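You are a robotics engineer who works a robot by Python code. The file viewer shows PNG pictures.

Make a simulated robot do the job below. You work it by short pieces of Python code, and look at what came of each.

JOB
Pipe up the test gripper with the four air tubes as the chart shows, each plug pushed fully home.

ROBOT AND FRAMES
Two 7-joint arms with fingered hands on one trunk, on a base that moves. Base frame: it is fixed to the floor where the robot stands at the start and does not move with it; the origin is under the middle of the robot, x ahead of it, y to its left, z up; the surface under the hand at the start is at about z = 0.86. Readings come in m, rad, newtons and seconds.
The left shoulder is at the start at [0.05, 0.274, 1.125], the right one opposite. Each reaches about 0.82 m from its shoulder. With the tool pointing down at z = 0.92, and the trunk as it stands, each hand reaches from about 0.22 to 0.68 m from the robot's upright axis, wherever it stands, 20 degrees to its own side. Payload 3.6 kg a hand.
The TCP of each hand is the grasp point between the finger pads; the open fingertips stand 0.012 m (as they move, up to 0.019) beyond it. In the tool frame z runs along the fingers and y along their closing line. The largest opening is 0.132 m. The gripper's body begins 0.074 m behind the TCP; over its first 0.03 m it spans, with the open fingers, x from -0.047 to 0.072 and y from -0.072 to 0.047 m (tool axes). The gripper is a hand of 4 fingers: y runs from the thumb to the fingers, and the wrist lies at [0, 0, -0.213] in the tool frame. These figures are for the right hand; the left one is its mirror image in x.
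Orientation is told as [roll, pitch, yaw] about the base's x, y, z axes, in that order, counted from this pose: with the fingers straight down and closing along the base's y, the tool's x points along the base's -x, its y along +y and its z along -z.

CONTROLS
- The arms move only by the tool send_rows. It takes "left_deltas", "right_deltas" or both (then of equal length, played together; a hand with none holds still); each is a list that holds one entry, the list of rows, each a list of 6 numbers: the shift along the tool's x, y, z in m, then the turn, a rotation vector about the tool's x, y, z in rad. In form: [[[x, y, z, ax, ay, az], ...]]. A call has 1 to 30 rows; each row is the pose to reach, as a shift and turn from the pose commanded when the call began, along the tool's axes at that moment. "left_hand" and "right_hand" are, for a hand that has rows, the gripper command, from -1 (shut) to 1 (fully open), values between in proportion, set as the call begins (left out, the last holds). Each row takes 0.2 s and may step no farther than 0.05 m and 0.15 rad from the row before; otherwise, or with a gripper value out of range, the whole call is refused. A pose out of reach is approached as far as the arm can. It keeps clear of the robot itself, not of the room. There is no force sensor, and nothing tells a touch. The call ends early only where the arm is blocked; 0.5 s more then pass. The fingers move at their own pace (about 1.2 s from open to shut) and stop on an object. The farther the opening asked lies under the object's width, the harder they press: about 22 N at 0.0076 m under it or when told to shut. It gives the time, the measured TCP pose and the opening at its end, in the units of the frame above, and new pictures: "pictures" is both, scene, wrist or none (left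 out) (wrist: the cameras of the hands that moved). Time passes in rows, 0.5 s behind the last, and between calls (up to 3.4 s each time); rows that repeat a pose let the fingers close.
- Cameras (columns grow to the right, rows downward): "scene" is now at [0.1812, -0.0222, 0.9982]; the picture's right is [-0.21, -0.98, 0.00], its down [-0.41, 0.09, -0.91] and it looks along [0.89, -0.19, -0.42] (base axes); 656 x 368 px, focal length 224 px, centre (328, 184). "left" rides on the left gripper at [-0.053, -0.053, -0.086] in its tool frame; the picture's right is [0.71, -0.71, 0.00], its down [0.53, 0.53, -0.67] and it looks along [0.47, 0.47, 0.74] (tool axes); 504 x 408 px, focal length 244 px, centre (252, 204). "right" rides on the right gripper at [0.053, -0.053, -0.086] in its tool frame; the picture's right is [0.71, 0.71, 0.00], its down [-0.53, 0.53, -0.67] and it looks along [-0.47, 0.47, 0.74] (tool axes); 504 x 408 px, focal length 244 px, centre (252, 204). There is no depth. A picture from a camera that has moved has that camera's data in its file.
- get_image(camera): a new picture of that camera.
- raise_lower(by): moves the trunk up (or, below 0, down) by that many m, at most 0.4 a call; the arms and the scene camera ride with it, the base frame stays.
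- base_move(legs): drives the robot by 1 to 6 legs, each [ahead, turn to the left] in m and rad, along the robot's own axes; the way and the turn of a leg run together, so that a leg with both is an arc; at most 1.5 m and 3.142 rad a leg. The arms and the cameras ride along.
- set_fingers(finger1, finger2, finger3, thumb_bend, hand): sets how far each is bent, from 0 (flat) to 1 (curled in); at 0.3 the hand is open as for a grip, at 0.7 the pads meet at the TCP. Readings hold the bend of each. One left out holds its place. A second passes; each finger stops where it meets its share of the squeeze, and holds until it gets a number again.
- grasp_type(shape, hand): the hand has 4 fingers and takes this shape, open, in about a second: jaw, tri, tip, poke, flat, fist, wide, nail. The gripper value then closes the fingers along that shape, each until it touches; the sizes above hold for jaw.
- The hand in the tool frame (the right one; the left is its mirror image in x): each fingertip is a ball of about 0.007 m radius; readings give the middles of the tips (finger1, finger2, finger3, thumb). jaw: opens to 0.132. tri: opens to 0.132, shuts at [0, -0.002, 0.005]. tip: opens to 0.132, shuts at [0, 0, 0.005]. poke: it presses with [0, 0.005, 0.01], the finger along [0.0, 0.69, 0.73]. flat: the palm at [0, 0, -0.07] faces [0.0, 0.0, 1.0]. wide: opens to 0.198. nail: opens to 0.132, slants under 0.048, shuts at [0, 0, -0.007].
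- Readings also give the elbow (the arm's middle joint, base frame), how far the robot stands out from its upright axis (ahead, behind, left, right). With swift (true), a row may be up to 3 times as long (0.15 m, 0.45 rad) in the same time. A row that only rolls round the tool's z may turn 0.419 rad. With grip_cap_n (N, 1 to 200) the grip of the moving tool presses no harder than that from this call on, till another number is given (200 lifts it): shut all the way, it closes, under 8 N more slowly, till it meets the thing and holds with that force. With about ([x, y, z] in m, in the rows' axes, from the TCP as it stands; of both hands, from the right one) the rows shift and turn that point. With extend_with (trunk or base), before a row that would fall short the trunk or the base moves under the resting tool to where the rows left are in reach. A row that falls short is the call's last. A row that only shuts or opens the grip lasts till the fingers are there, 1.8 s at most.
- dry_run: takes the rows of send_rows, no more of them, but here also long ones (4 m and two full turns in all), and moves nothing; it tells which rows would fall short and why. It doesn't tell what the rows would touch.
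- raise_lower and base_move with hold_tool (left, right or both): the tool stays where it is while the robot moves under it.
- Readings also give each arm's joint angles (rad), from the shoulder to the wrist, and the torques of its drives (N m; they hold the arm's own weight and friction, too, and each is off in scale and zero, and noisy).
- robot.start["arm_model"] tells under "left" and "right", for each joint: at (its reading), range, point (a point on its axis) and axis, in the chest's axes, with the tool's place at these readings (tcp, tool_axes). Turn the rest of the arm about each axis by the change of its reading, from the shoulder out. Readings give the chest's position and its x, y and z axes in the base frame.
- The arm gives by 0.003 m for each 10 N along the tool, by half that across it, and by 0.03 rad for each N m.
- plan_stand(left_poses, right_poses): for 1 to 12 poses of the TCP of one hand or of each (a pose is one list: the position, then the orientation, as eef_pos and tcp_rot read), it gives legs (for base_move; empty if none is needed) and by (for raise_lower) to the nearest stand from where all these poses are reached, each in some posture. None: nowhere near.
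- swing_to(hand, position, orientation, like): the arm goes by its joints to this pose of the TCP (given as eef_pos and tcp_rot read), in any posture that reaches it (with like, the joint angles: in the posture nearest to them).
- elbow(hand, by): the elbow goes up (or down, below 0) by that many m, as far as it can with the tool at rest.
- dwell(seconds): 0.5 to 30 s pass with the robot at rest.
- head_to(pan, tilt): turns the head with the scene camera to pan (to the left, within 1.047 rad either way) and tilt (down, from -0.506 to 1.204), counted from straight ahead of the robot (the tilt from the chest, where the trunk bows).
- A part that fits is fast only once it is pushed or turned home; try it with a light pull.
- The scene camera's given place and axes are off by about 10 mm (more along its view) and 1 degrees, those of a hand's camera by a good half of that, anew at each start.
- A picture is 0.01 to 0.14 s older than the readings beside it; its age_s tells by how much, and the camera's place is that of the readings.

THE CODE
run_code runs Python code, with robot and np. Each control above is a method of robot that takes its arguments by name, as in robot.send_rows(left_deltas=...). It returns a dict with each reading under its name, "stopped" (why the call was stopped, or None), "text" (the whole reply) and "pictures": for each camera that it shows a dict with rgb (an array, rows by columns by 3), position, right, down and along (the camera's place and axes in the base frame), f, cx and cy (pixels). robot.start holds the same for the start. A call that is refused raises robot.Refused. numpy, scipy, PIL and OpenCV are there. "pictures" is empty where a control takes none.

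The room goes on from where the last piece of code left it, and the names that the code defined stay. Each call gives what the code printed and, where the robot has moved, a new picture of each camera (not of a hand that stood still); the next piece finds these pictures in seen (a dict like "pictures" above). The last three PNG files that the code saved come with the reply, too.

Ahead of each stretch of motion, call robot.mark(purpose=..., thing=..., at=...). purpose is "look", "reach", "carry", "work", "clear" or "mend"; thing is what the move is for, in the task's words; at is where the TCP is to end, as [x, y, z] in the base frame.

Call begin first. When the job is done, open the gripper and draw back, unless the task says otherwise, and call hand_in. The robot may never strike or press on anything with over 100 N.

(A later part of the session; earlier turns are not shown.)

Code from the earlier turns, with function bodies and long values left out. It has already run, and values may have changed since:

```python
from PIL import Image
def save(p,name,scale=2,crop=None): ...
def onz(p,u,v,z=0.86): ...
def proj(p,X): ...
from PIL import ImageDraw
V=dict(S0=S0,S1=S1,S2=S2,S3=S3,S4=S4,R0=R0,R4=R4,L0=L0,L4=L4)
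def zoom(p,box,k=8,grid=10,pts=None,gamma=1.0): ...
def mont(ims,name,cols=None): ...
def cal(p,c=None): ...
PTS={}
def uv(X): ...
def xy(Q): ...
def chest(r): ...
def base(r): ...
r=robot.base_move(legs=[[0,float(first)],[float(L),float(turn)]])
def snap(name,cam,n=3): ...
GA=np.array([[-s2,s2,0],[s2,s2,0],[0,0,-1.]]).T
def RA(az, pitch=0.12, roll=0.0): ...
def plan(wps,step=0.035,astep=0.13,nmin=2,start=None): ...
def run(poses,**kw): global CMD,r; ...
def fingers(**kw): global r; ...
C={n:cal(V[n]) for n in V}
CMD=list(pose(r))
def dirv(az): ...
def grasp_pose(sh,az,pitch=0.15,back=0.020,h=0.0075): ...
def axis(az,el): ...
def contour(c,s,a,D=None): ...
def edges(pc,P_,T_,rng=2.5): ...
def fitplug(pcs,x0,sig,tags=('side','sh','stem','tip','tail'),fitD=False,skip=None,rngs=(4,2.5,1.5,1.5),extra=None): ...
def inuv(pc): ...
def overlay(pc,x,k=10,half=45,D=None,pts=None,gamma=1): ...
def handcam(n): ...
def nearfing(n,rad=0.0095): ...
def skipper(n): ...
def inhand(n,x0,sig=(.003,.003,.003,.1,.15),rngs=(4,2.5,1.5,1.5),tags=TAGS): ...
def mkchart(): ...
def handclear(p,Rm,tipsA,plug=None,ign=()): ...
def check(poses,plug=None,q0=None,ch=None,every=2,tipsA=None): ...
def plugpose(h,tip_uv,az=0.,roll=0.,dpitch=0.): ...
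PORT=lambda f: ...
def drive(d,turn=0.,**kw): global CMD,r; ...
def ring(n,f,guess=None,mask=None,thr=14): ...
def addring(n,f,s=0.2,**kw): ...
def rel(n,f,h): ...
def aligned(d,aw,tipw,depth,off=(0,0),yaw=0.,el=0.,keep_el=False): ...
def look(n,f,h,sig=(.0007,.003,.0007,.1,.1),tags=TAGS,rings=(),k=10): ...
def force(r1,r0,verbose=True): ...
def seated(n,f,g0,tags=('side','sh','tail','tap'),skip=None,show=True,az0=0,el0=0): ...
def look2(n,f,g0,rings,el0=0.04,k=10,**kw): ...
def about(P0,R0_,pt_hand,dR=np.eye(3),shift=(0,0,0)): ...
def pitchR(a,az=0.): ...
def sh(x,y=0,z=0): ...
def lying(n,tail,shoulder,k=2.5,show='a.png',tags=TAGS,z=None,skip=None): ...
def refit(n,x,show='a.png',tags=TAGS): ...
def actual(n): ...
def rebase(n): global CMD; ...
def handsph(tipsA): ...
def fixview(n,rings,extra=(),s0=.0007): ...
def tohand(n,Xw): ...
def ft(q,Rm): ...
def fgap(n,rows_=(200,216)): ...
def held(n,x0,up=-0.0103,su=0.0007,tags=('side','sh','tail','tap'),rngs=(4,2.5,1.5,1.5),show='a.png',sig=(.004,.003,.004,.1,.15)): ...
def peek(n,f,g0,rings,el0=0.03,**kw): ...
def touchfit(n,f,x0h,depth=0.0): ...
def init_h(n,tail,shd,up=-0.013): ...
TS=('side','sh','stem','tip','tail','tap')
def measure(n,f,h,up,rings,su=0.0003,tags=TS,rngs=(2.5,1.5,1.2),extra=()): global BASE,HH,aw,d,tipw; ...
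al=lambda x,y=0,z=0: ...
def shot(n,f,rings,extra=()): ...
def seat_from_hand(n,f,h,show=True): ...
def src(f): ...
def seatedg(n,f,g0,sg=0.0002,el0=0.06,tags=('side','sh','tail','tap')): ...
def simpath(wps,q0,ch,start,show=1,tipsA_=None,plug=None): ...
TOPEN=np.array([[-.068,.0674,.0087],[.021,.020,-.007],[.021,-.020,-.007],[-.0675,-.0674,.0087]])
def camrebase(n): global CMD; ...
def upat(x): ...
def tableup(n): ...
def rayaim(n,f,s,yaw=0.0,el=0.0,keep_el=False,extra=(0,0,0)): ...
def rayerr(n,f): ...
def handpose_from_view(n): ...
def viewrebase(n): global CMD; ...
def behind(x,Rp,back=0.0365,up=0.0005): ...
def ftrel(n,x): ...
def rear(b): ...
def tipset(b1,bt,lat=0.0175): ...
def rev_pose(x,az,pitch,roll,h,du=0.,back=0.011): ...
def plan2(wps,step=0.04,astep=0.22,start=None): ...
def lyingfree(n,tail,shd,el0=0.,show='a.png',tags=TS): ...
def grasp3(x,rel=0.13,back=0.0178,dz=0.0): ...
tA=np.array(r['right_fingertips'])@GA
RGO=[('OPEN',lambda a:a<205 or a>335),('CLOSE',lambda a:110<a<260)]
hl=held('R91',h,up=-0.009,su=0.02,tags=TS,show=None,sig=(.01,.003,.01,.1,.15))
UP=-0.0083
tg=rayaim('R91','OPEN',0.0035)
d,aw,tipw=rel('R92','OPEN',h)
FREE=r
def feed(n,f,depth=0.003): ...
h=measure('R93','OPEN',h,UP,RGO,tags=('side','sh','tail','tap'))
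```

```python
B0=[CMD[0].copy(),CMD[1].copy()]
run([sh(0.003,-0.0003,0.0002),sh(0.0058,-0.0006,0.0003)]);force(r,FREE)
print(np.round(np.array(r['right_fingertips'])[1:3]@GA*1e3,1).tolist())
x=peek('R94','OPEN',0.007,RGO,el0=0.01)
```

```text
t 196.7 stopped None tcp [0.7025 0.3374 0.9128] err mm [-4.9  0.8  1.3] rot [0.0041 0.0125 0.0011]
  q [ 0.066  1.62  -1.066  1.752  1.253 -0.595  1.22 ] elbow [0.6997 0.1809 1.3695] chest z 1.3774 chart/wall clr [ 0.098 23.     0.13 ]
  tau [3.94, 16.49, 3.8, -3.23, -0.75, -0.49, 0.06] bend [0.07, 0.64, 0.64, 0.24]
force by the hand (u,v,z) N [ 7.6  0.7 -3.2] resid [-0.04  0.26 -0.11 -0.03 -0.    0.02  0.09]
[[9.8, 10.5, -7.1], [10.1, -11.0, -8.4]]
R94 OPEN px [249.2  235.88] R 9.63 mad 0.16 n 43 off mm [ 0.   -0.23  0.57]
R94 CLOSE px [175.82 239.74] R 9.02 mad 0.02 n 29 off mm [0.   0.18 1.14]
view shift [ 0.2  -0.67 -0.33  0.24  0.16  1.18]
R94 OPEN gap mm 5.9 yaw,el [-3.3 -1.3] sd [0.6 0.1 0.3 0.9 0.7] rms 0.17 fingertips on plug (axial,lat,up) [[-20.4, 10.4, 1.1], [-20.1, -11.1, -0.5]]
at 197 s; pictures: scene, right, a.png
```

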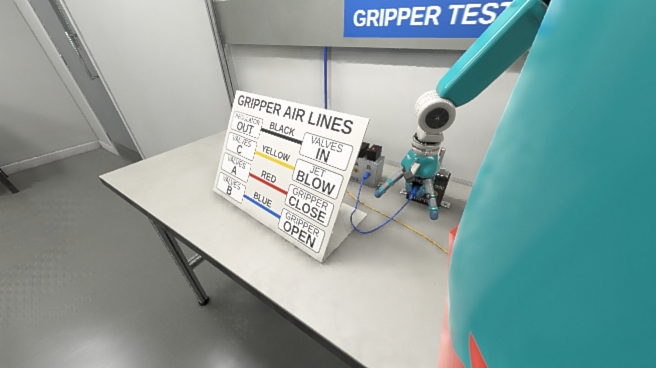

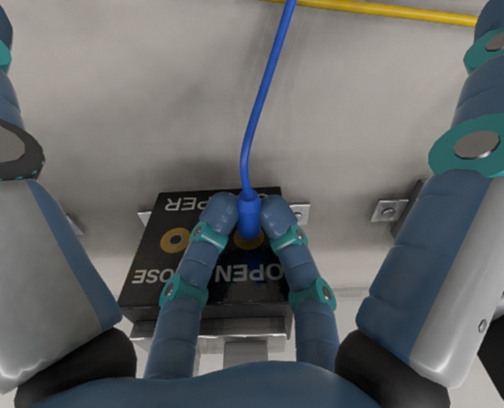

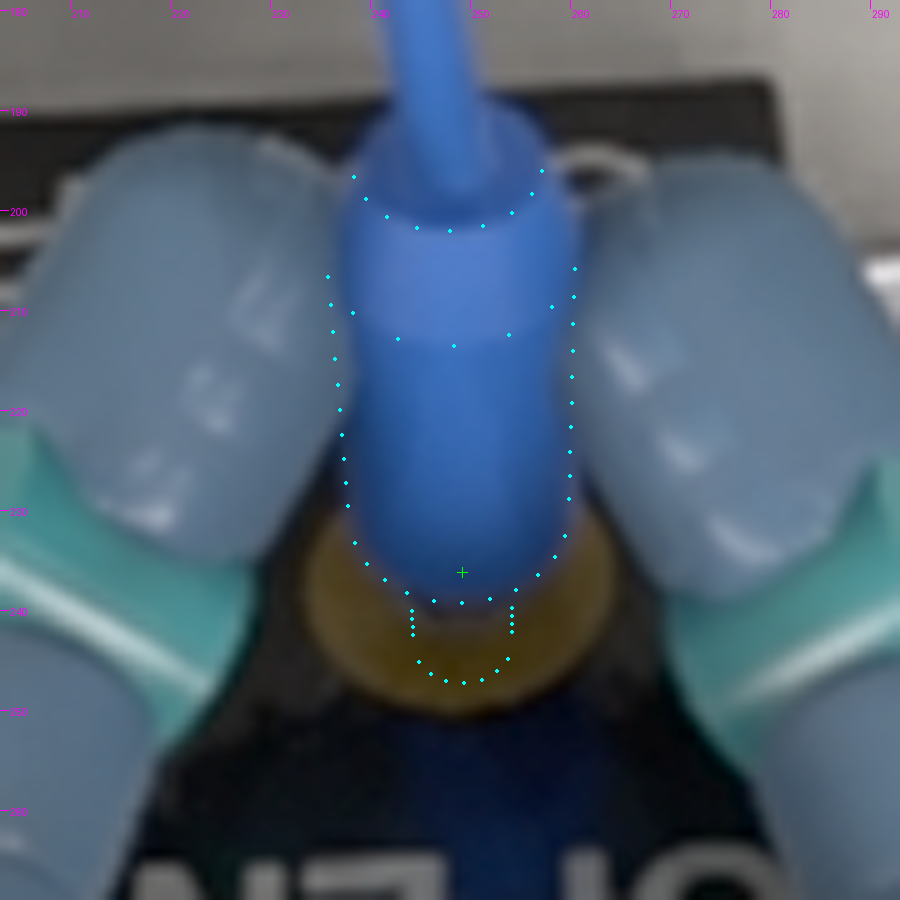

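```python
run([sh(0.0012,-0.0006,0.0003)])
fingers(finger2=0.60,finger3=0.60)
snap('R95','right',4);snap('R95','right',4);C['R95']=cal(V['R95']);fixview('R95',[('OPEN',lambda a:10<a<170),('CLOSE',lambda a:130<a<240)])
x=seatedg('R95','OPEN',0.0068,sg=0.0008,el0=0.06);force(r,FREE)
overlay(inuv(C['R95']),x,10,45,pts=proj(C['R95'],[PTS['OPEN']]),gamma=.7).save('a.png')
```

```text
t 197.4 stopped None tcp [0.7047 0.3379 0.912 ] err mm [1.9 1.2 0.5] rot [0.0041 0.0019 0.0025]
  q [ 0.066  1.62  -1.065  1.759  1.229 -0.602  1.243] elbow [0.6997 0.1809 1.3695] chest z 1.3774 chart/wall clr [ 0.097 23.     0.13 ]
  tau [3.4, 12.22, 3.92, 0.91, 0.21, -0.07, 0.15] bend [0.07, 0.65, 0.64, 0.24]
None [0.07, 0.6, 0.6, 0.24] tips(n,l,up) mm [[-68.0, 67.4, 8.7], [17.1, 16.3, -4.5], [16.2, -16.3, -5.6], [-67.5, -67.4, 8.7]]
R95 OPEN px [251.48 240.34] R 8.96 mad 0.09 n 32 off mm [-0.   -0.18  0.19]
R95 CLOSE px [178.79 242.78] R 8.99 mad 0.03 n 22 off mm [-0.    0.15 -0.12]
view shift [ 0.15 -0.17 -0.87 -0.02 -0.14 -0.62]
R95 gap 7.4 [ 0.3 -1.1] rms 0.32 tips [[-13.5, 15.8, 3.1], [-16.6, -16.7, 1.5]] tips-port [-22.4  -0.4   3.2]
force by the hand (u,v,z) N [ 1.   0.5 -2.1] resid [-0.2   0.16  0.01 -0.04 -0.    0.01  0.07]
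at 198 s; pictures: scene, a.png
```

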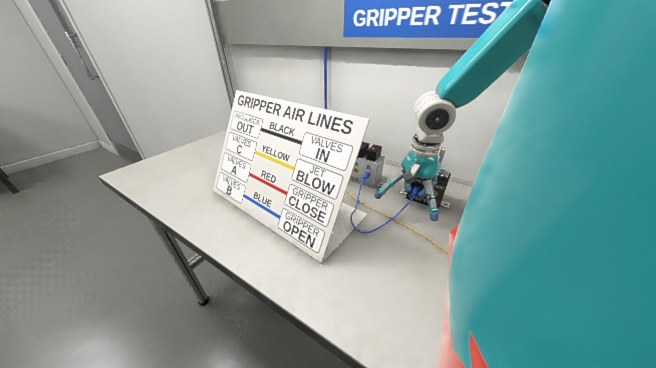

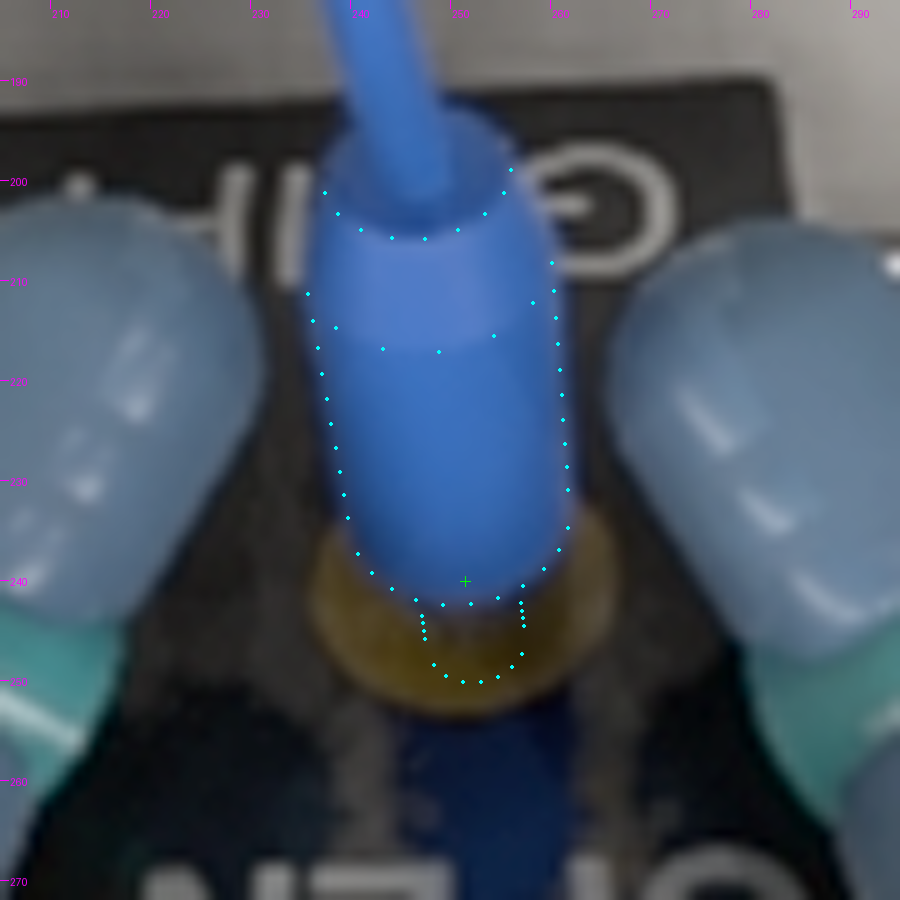

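```python
x=seatedg('R95','OPEN',0.0066,sg=0.0003,el0=0.0)
viewrebase('R95')
Rp=RA(np.radians(-2),0.09,0.0)
tgt=behind(x,Rp,back=0.0378,up=-0.0008);tgt=(tgt[0]+xy([0,-0.0008,0]),Rp);print(np.round(uv(tgt[0]-CMD[0])*1e3,1))
run(plan([tgt],step=0.008,astep=0.07))
fingers(finger2=0.70,finger3=0.70);FREE=r
snap('R96','right',3);snap('R96','right',3);C['R96']=cal(V['R96']);RO1=[('OPEN',lambda a:10<a<170),('CLOSE',lambda a:130<a<240)];fixview('R96',RO1)
x=seatedg('R96','OPEN',0.0066,sg=0.0004,el0=0.02)
overlay(inuv(C['R96']),x,10,45,pts=proj(C['R96'],[PTS['OPEN']]),gamma=.7).save('a.png')
```

```text
R95 gap 6.8 [ 0.3 -0.7] rms 0.35 tips [[-14.1, 15.8, 3.6], [-17.2, -16.6, 2.0]] tips-port [-22.4  -0.4   3.2]
cmd - view mm [ 0.8 -0.7  0.1]
[-11.9  -1.4  -0.6]
t 199.1 stopped None tcp [0.69   0.3344 0.9116] err mm [-0.1 -1.5  0.8] rot [ 0.0007  0.0016 -0.0057]
  q [ 0.063  1.614 -1.061  1.806  1.152 -0.634  1.307] elbow [0.7035 0.1804 1.3677] chest z 1.3774 chart/wall clr [ 0.086 23.     0.135]
  tau [3.83, 13.66, 3.89, 0.51, -0.03, 0.04, 0.09] bend [0.07, 0.6, 0.6, 0.24]
None [0.07, 0.67, 0.67, 0.24] tips(n,l,up) mm [[-68.0, 67.4, 8.7], [6.9, 6.8, -7.1], [7.6, -7.4, -7.3], [-67.5, -67.4, 8.7]]
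R96 OPEN px [254.72 249.03] R 9.17 mad 0.06 n 32 off mm [0.   0.11 0.63]
R96 CLOSE px [185.   249.95] R 9.02 mad 0.02 n 22 off mm [-0.   -0.28  0.53]
view shift [-0.05 -0.26  1.19  0.14  0.07 -0.18]
R96 gap 6.6 [3.7 1.1] rms 0.28 tips [[-34.9, 7.7, 1.2], [-35.6, -6.5, 1.1]] tips-port [-41.8  -2.2   0.4]
at 200 s; pictures: scene, right, a.png
```

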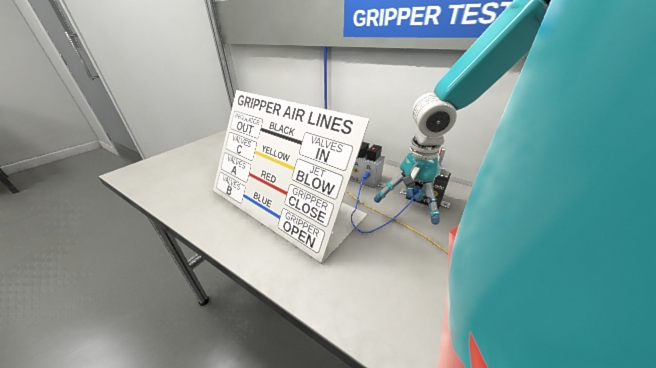

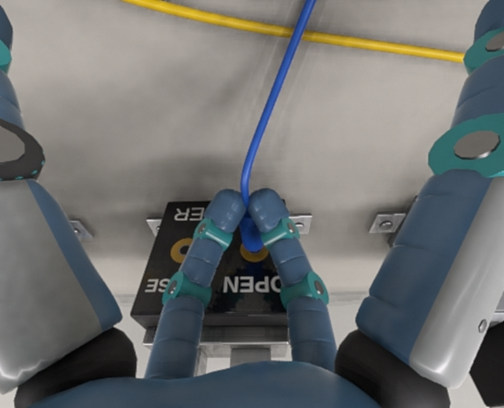

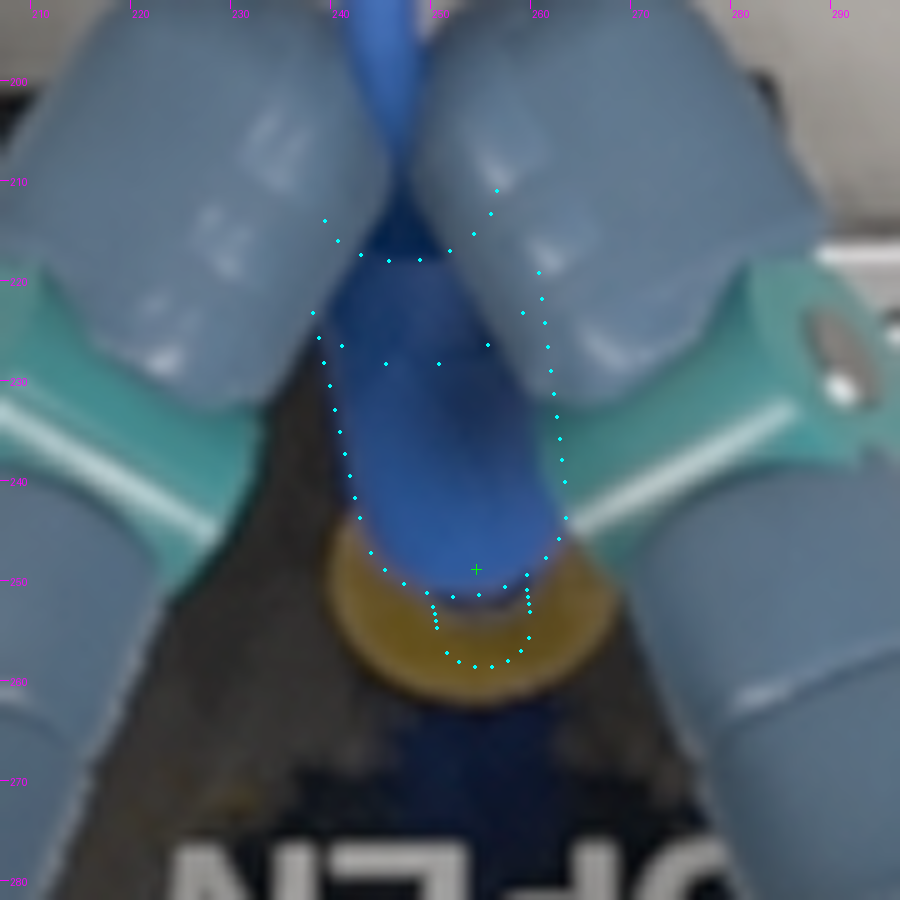

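```python
B0=[CMD[0].copy(),CMD[1].copy()];FREE=r
run([sh(0.0012,0.0015,0.0004),sh(0.004,0.0024,0.0008),sh(0.0075,0.0022,0.0009),sh(0.011,0.002,0.001),sh(0.0145,0.0018,0.0012),sh(0.018,0.0016,0.0013),sh(0.0215,0.0014,0.0015)])
force(r,FREE)
x=peek('R97','OPEN',0.001,[('CLOSE',lambda a:110<a<260)],el0=0.0)
```

```text
t 202.4 stopped None tcp [0.7016 0.3388 0.9123] err mm [-9.9  1.5  0. ] rot [ 0.0034  0.0164 -0.0032]
  q [ 0.07   1.614 -1.065  1.749  1.253 -0.606  1.194] elbow [0.6993 0.1819 1.3685] chest z 1.3772 chart/wall clr [ 0.096 23.     0.131]
  tau [3.54, 21.28, 3.6, -7.71, -1.78, -1.09, 0.08] bend [0.07, 0.7, 0.68, 0.24]
force by the hand (u,v,z) N [16.5  0.6 -0.3] resid [-0.11  0.86 -0.19 -0.54  0.06  0.05  0.07]
R97 CLOSE px [175.5 241.2] R 9.04 mad 0.02 n 29 off mm [-0.    0.14  0.91]
view shift [ 0.02 -0.68  0.1   0.21  0.02  0.06]
R97 OPEN gap mm -1.0 yaw,el [-0.6  1.4] sd [0.5 0.2 0.3 3.3 1.3] rms 0.09 fingertips on plug (axial,lat,up) [[-35.6, 5.2, 3.7], [-33.2, -6.4, 3.4]]
at 202 s; pictures: scene, right, a.png
```

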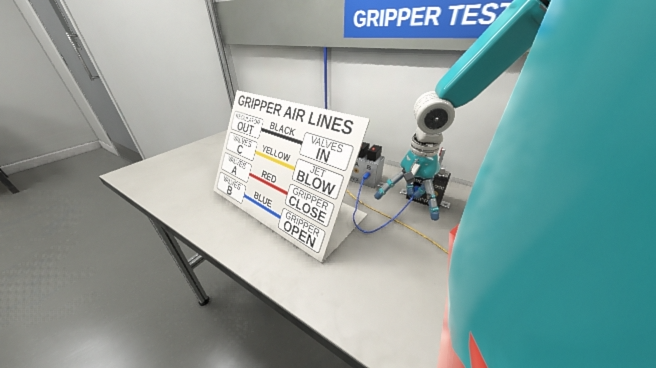

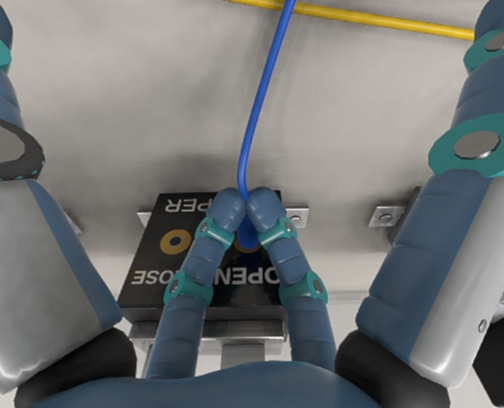

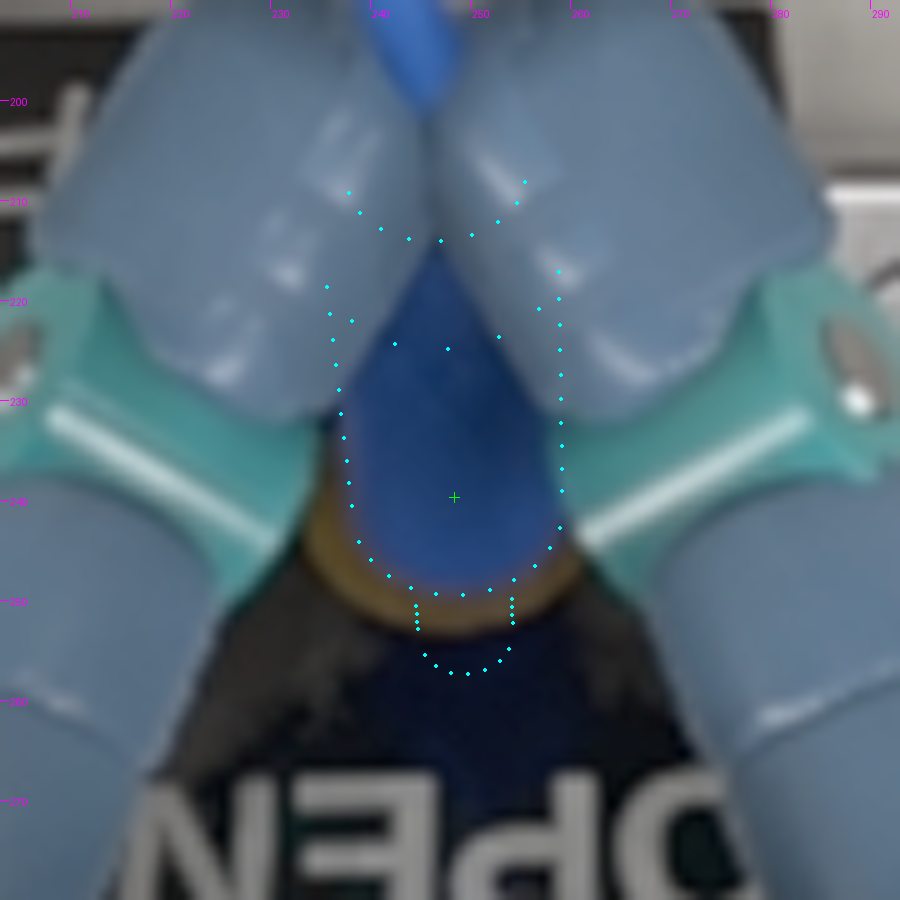

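```python
run([sh(0.025,0.0012,0.0016),sh(0.025,0.0012,0.0016),sh(0.016,0.0016,0.0012),sh(0.008,0.002,0.001),sh(0.002,0.002,0.001)])
force(r,FREE)
x=peek('R98','OPEN',0.0,[('CLOSE',lambda a:110<a<260)],el0=0.01)
```

```text
t 203.7 stopped None tcp [0.6954 0.3383 0.9116] err mm [ 3.3  0.4 -0.2] rot [ 0.0025 -0.0048 -0.0063]
  q [ 0.068  1.614 -1.056  1.789  1.173 -0.639  1.283] elbow [0.698  0.1789 1.3676] chest z 1.3783 chart/wall clr [ 0.087 23.     0.132]
  tau [4.76, 10.86, 4.37, 2.38, 0.49, 0.36, 0.11] bend [0.07, 0.67, 0.66, 0.24]
force by the hand (u,v,z) N [-3.5  0.1  1.9] resid [ 0.06 -0.59  0.2   0.1  -0.02 -0.02  0.06]
R98 CLOSE px [178.84 244.2 ] R 9.14 mad 0.02 n 29 off mm [ 0.   -0.33 -0.31]
view shift [ 0.23  0.24  0.03 -0.07  0.07 -0.03]
R98 OPEN gap mm -1.3 yaw,el [-1.   0.6] sd [0.6 0.2 0.3 1.9 0.9] rms 0.13 fingertips on plug (axial,lat,up) [[-39.2, 7.8, 3.3], [-38.7, -7.2, 3.6]]
at 204 s; pictures: scene, right, a.png
```

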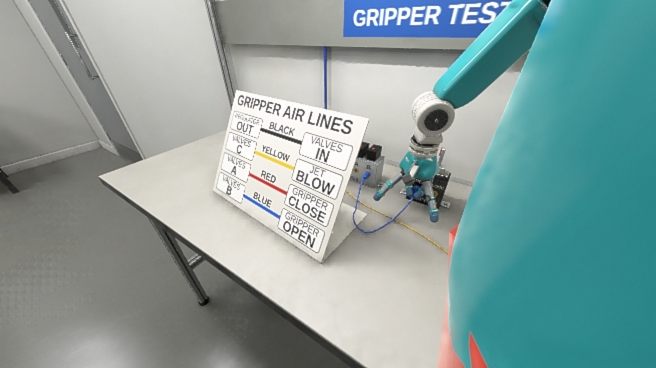

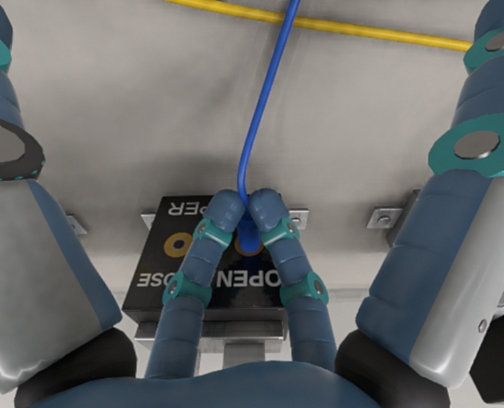

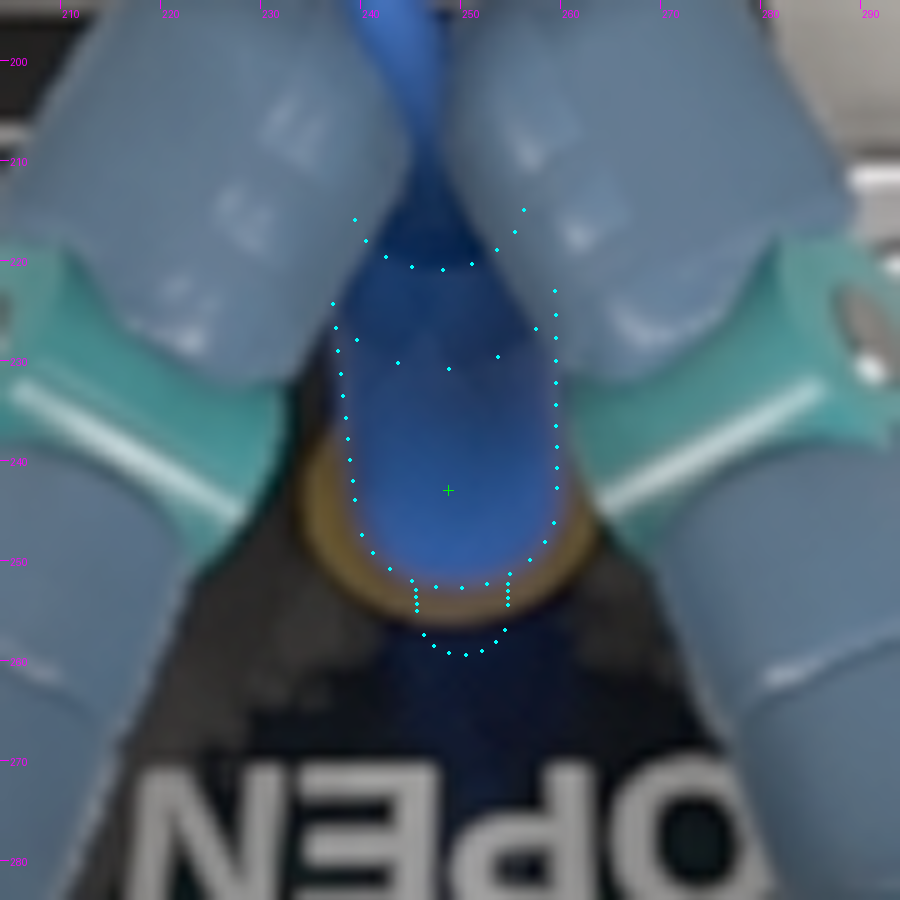

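```python
snap('L98','left',3);pl=V['L98']
I=Image.fromarray(pl['rgb']).resize((1260,1020),Image.BICUBIC);d_=ImageDraw.Draw(I)
for u_ in (-0.22,0.10,0.42):
    for v_ in np.arange(-1.0,-0.1,0.1):
        q=proj(pl,xy([u_,v_,0]))*2.5;d_.ellipse([q[0]-3,q[1]-3,q[0]+3,q[1]+3],fill=(255,0,255))
I.save('a.png')
zoom(V['R49'],(120,260,280,345),8,gamma=.8).save('b.png')
zoom(V['R85'],(185,280,310,340),8,gamma=.8).save('c.png')
```

```text
at 204 s; pictures: a.png, b.png, c.png
```

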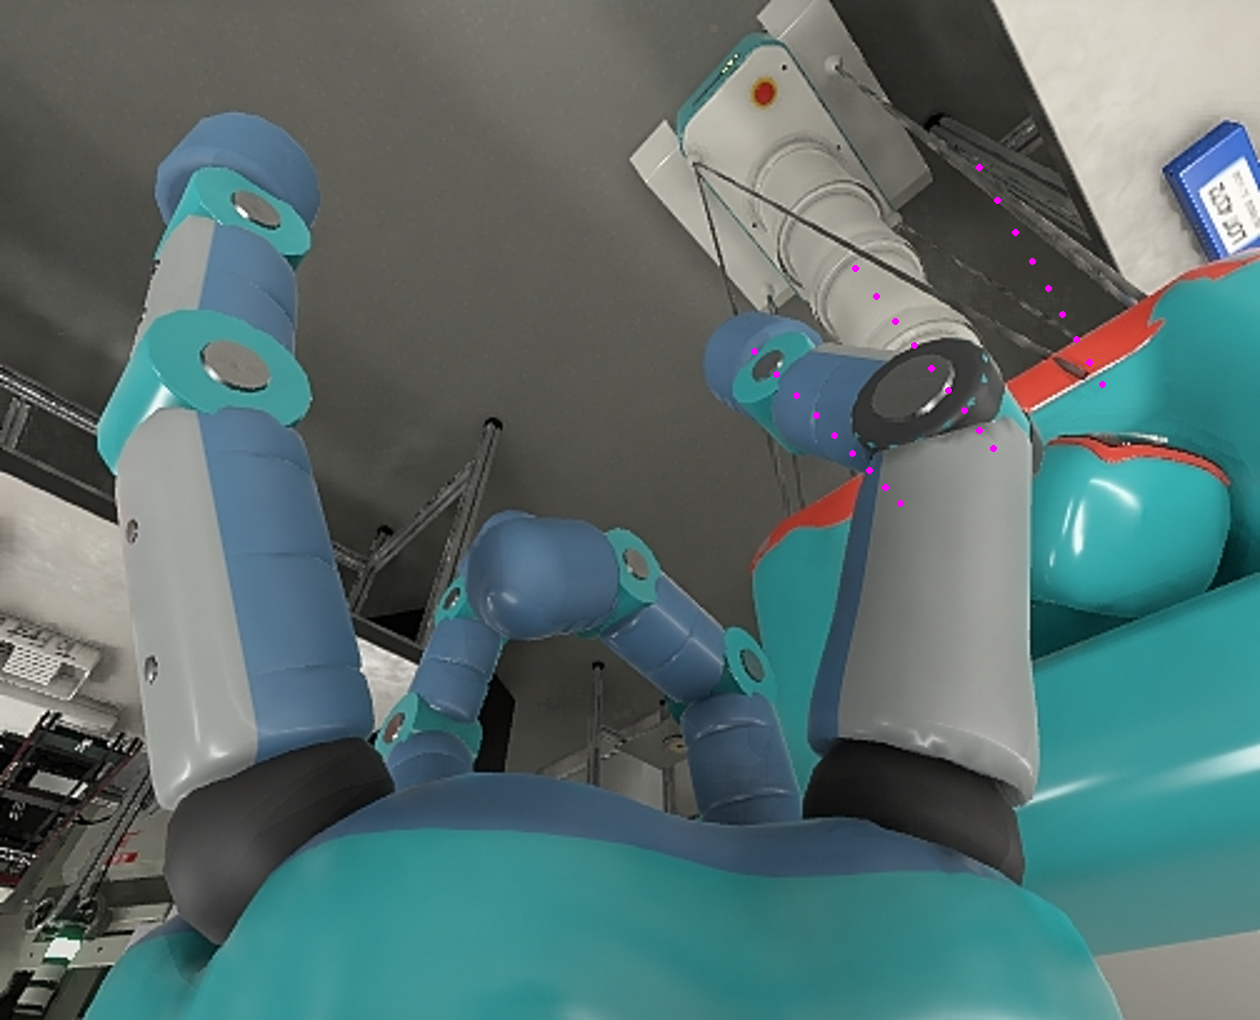

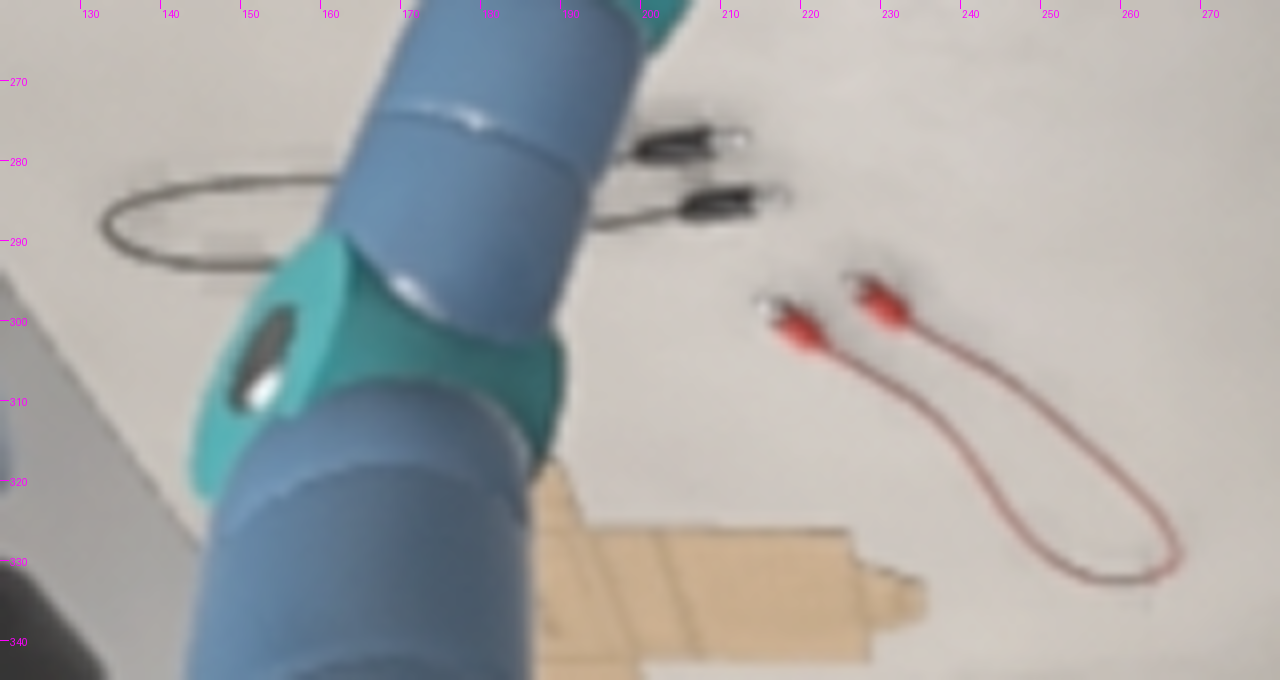

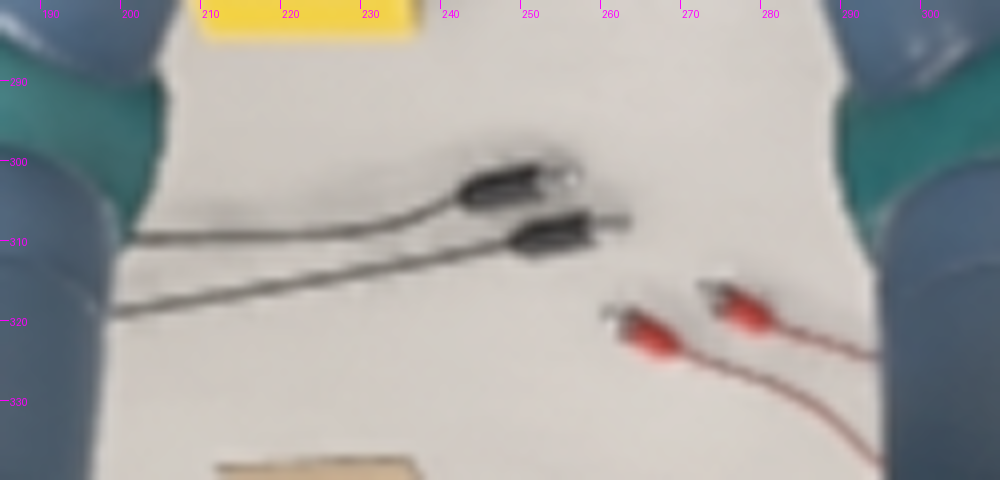

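```python
pa=inuv(C['R49']);pb=inuv(C['R85'])
Kp=[onz(pb,185+x_/8,280+y_/8,z) for x_,y_,z in[(458,197,.867),(400,225,.865),(330,238,.863),(130,238,.863)]]+[onz(pa,120+x_/8,260+y_/8,.863) for x_,y_ in[(330,180),(200,186),(130,204),(104,226),(130,252),(200,266),(270,268)]]+[onz(pb,185+x_/8,280+y_/8,z) for x_,y_,z in[(115,312,.863),(330,275,.863),(510,243,.867)]]
Kp=np.array(Kp);print(np.round(Kp[:,:2],3).tolist(),np.linalg.norm(np.diff(Kp,axis=0),axis=1).sum())
Rp_=np.array([onz(pa,120+x_/8,260+y_/8,z) for x_,y_,z in[(910,322,.867),(1000,375,.863),(1100,458,.863),(1160,518,.863),(1178,555,.863),(1160,574,.863),(1120,581,.863),(1070,568,.863),(1020,528,.863),(965,450,.863),(920,402,.863),(822,345,.867)]]);print(np.round(Rp_[:,:2],3).tolist(),np.linalg.norm(np.diff(Rp_,axis=0),axis=1).sum())
for nm,t,s_ in[('K1',(458,197),(540,180)),('K2',(510,243),(590,228))]:
    a=onz(pb,185+t[0]/8,280+t[1]/8,.867);b_=onz(pb,185+s_[0]/8,280+s_[1]/8,.867);print(nm,np.round(a,3),np.round(b_,3),np.degrees(np.arctan2(*(b_-a)[[1,0]])))
ims=[]
for n in ['S0','S1','S2','S3']:
    pl=V[n];I=Image.fromarray(pl['rgb']).copy();d_=ImageDraw.Draw(I)
    for u_ in (-0.22,0.10,0.36):
        for v_ in np.arange(-1.0,-0.1,0.1):
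            X=xy([u_,v_,0])
            if (X-pl['position'])@pl['along']>0.05:
                q=proj(pl,X);d_.ellipse([q[0]-2,q[1]-2,q[0]+2,q[1]+2],fill=(255,0,255))
    ims.append(I)
mont(ims,'a.png',2)
```

```text
[[0.588, -0.246], [0.564, -0.269], [0.537, -0.281], [0.47, -0.271], [0.47, -0.273], [0.421, -0.278], [0.391, -0.291], [0.376, -0.307], [0.38, -0.326], [0.404, -0.336], [0.431, -0.337], [0.445, -0.332], [0.53, -0.311], [0.598, -0.284]] 0.4841404028612789
[[0.676, -0.367], [0.711, -0.419], [0.753, -0.496], [0.781, -0.558], [0.791, -0.6], [0.783, -0.622], [0.764, -0.631], [0.74, -0.616], [0.717, -0.571], [0.694, -0.49], [0.676, -0.444], [0.64, -0.387]] 0.5867509375762064
K1 [ 0.588 -0.246  0.867] [ 0.615 -0.238  0.867] 16.936535132260673
K2 [ 0.598 -0.284  0.867] [ 0.626 -0.276  0.867] 15.857035006385194
at 204 s; pictures: a.png
```

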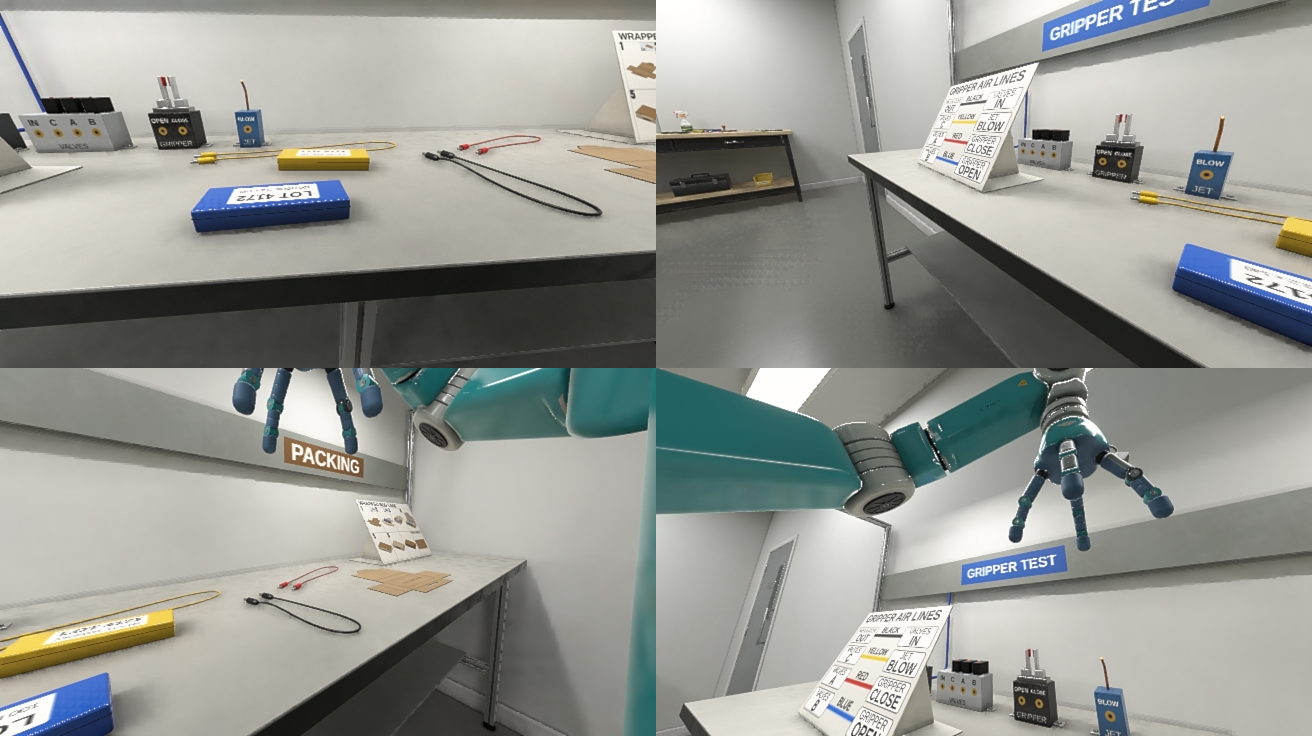

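```python
c0=uv(CMD[0]);ch0=chest(r);q0=np.array(r['right_joint angles'])
w1=(xy(c0+[-0.008,0,0.035]),RA(0,0.09,0))
w2=(xy([0.60,0.305,1.0]),RA(np.radians(15),0.08,0))
q1,ps=simpath([w1,w2],q0,ch0,tuple(CMD),tipsA_=TOPEN);check(ps,tipsA=TOPEN,every=1)
robot.mark(purpose='clear',thing='blue tube',at=w2[0].tolist())
fingers(finger2=0.58,finger3=0.58)
run(ps)
snap('R99','right',3);C['R99']=cal(V['R99']);save(V['R99'],'b.png',2)
snap('S99','scene',3);C['S99']=cal(V['S99']);save(V['S99'],'c.png',2)
```

```text
ok True n 5 q [ 0.03  1.87 -1.02  2.33  0.9  -0.71  1.47] elbow [0.69 0.18 1.45] arm 73 lim 0.19 (19.2, 'grip', 'f2')
0  [ 0.07  1.67 -1.05  1.86  1.18 -0.65  1.29] [0.7  0.18 1.39] arm 84(23) [(19.2, 'grip', 'f2'), (25.6, 'slide', 'k2')]
1  [ 0.07  1.75 -1.04  1.97  1.17 -0.65  1.28] [0.7  0.18 1.41] arm 82(26) [(37.3, 'grip', 'f2'), (41.9, 'slide', 'f2')]
2  [ 0.05  1.83 -1.03  2.11  1.11 -0.65  1.32] [0.7  0.18 1.43] arm 73(29) [(62.7, 'jaws', 'k2'), (65.0, 'grip', 'f2')]
3  [ 0.04  1.87 -1.02  2.26  0.97 -0.68  1.41] [0.69 0.18 1.45] arm 73(29) [(65.8, 'chart', 'f0'), (95.5, 'jaws', 'k2')]
4  [ 0.03  1.87 -1.02  2.33  0.9  -0.71  1.47] [0.69 0.18 1.45] arm 78(29) [(74.0, 'chart', 'f0'), (113.8, 'jaws', 'k2')]
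None [0.07, 0.58, 0.58, 0.24] tips(n,l,up) mm [[-68.0, 67.4, 8.7], [18.5, 19.1, -5.7], [19.4, -19.0, -5.7], [-67.5, -67.4, 8.7]]
t 206.3 stopped None tcp [0.6001 0.3052 0.9999] err mm [ 0.1  0.2 -0.1] rot [ 0.0063 -0.0019 -0.0044]
  q [ 0.016  1.883 -1.012  2.33   0.897 -0.702  1.475] elbow [0.6909 0.1713 1.4507] chest z 1.3782 chart/wall clr [ 0.077 29.     0.143]
  tau [3.94, 11.01, 3.46, 0.64, 0.09, 0.05, 0.01] bend [0.07, 0.57, 0.57, 0.24]
at 206 s; pictures: scene, right, b.png, c.png
```

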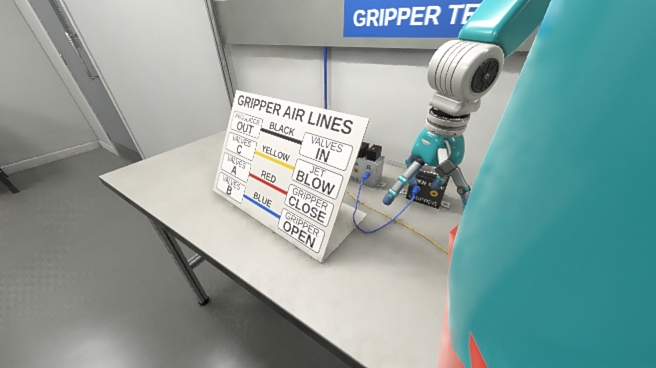

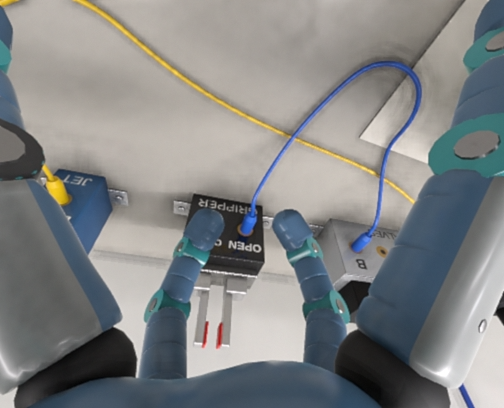

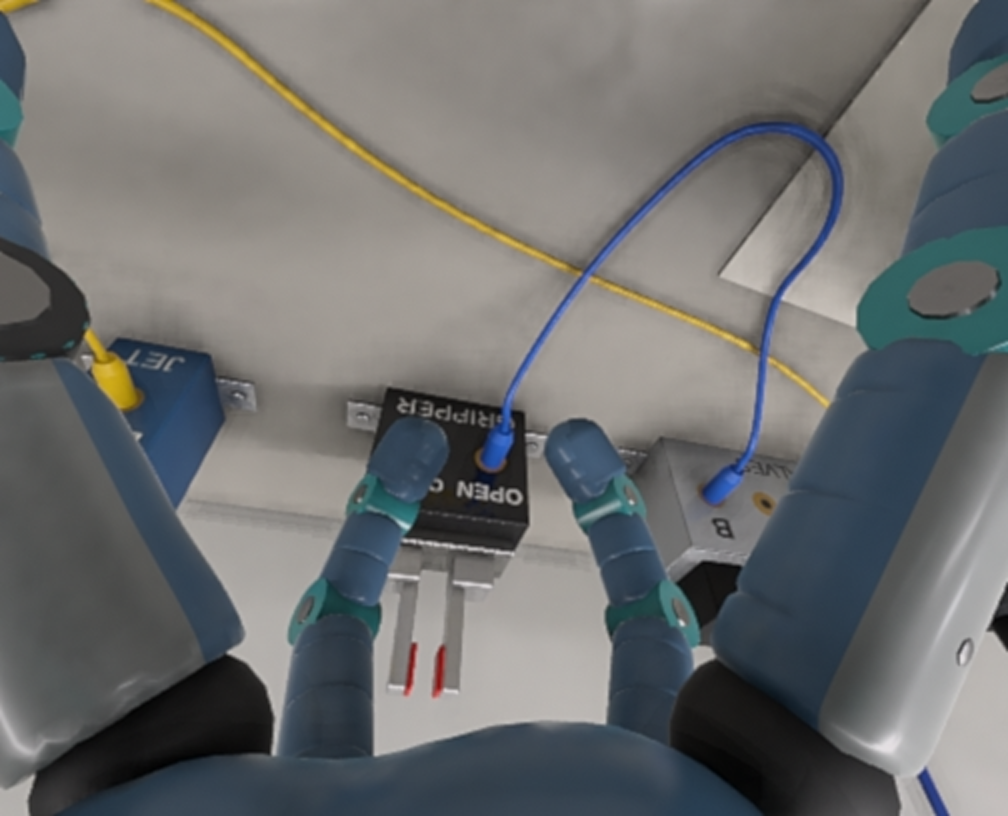

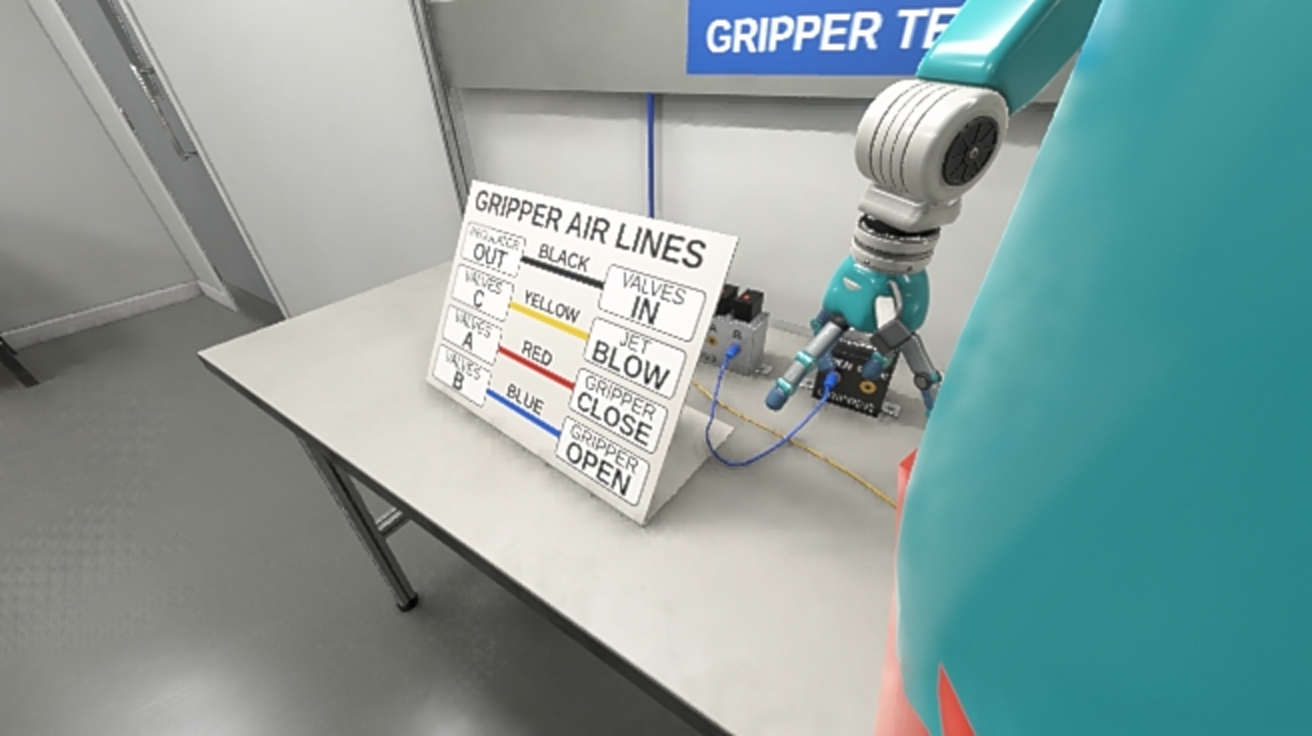

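```python
b=base(r);dv=-0.565
robot.mark(purpose='reach',thing='black tube',at=(CMD[0]+xy([dv*np.cos(b[2]),dv*np.sin(b[2]),0])).tolist())
drive(dv)
snap('R100','right',2);snap('R100','right',5);C['R100']=cal(V['R100']);save(V['R100'],'b.png',2.5)
snap('S100','scene',3);C['S100']=cal(V['S100']);save(V['S100'],'c.png',2)
```

```text
base [ 0.0976 -0.4165  1.556 ]
t 210.1 stopped None tcp [ 0.5951 -0.2567  0.9994] err mm [0. 0. 0.] rot [0. 0. 0.]
  q [ 0.016  1.883 -1.012  2.327  0.902 -0.7    1.47 ] elbow [ 0.6852 -0.3932  1.4534] chest z 1.3773 chart/wall clr [ 0.641 30.     0.15 ]
  tau [3.51, 11.1, 3.66, 1.08, 0.02, -0.04, 0.04] bend [0.07, 0.57, 0.57, 0.24]
at 210 s; pictures: scene, right, left, b.png, c.png
```

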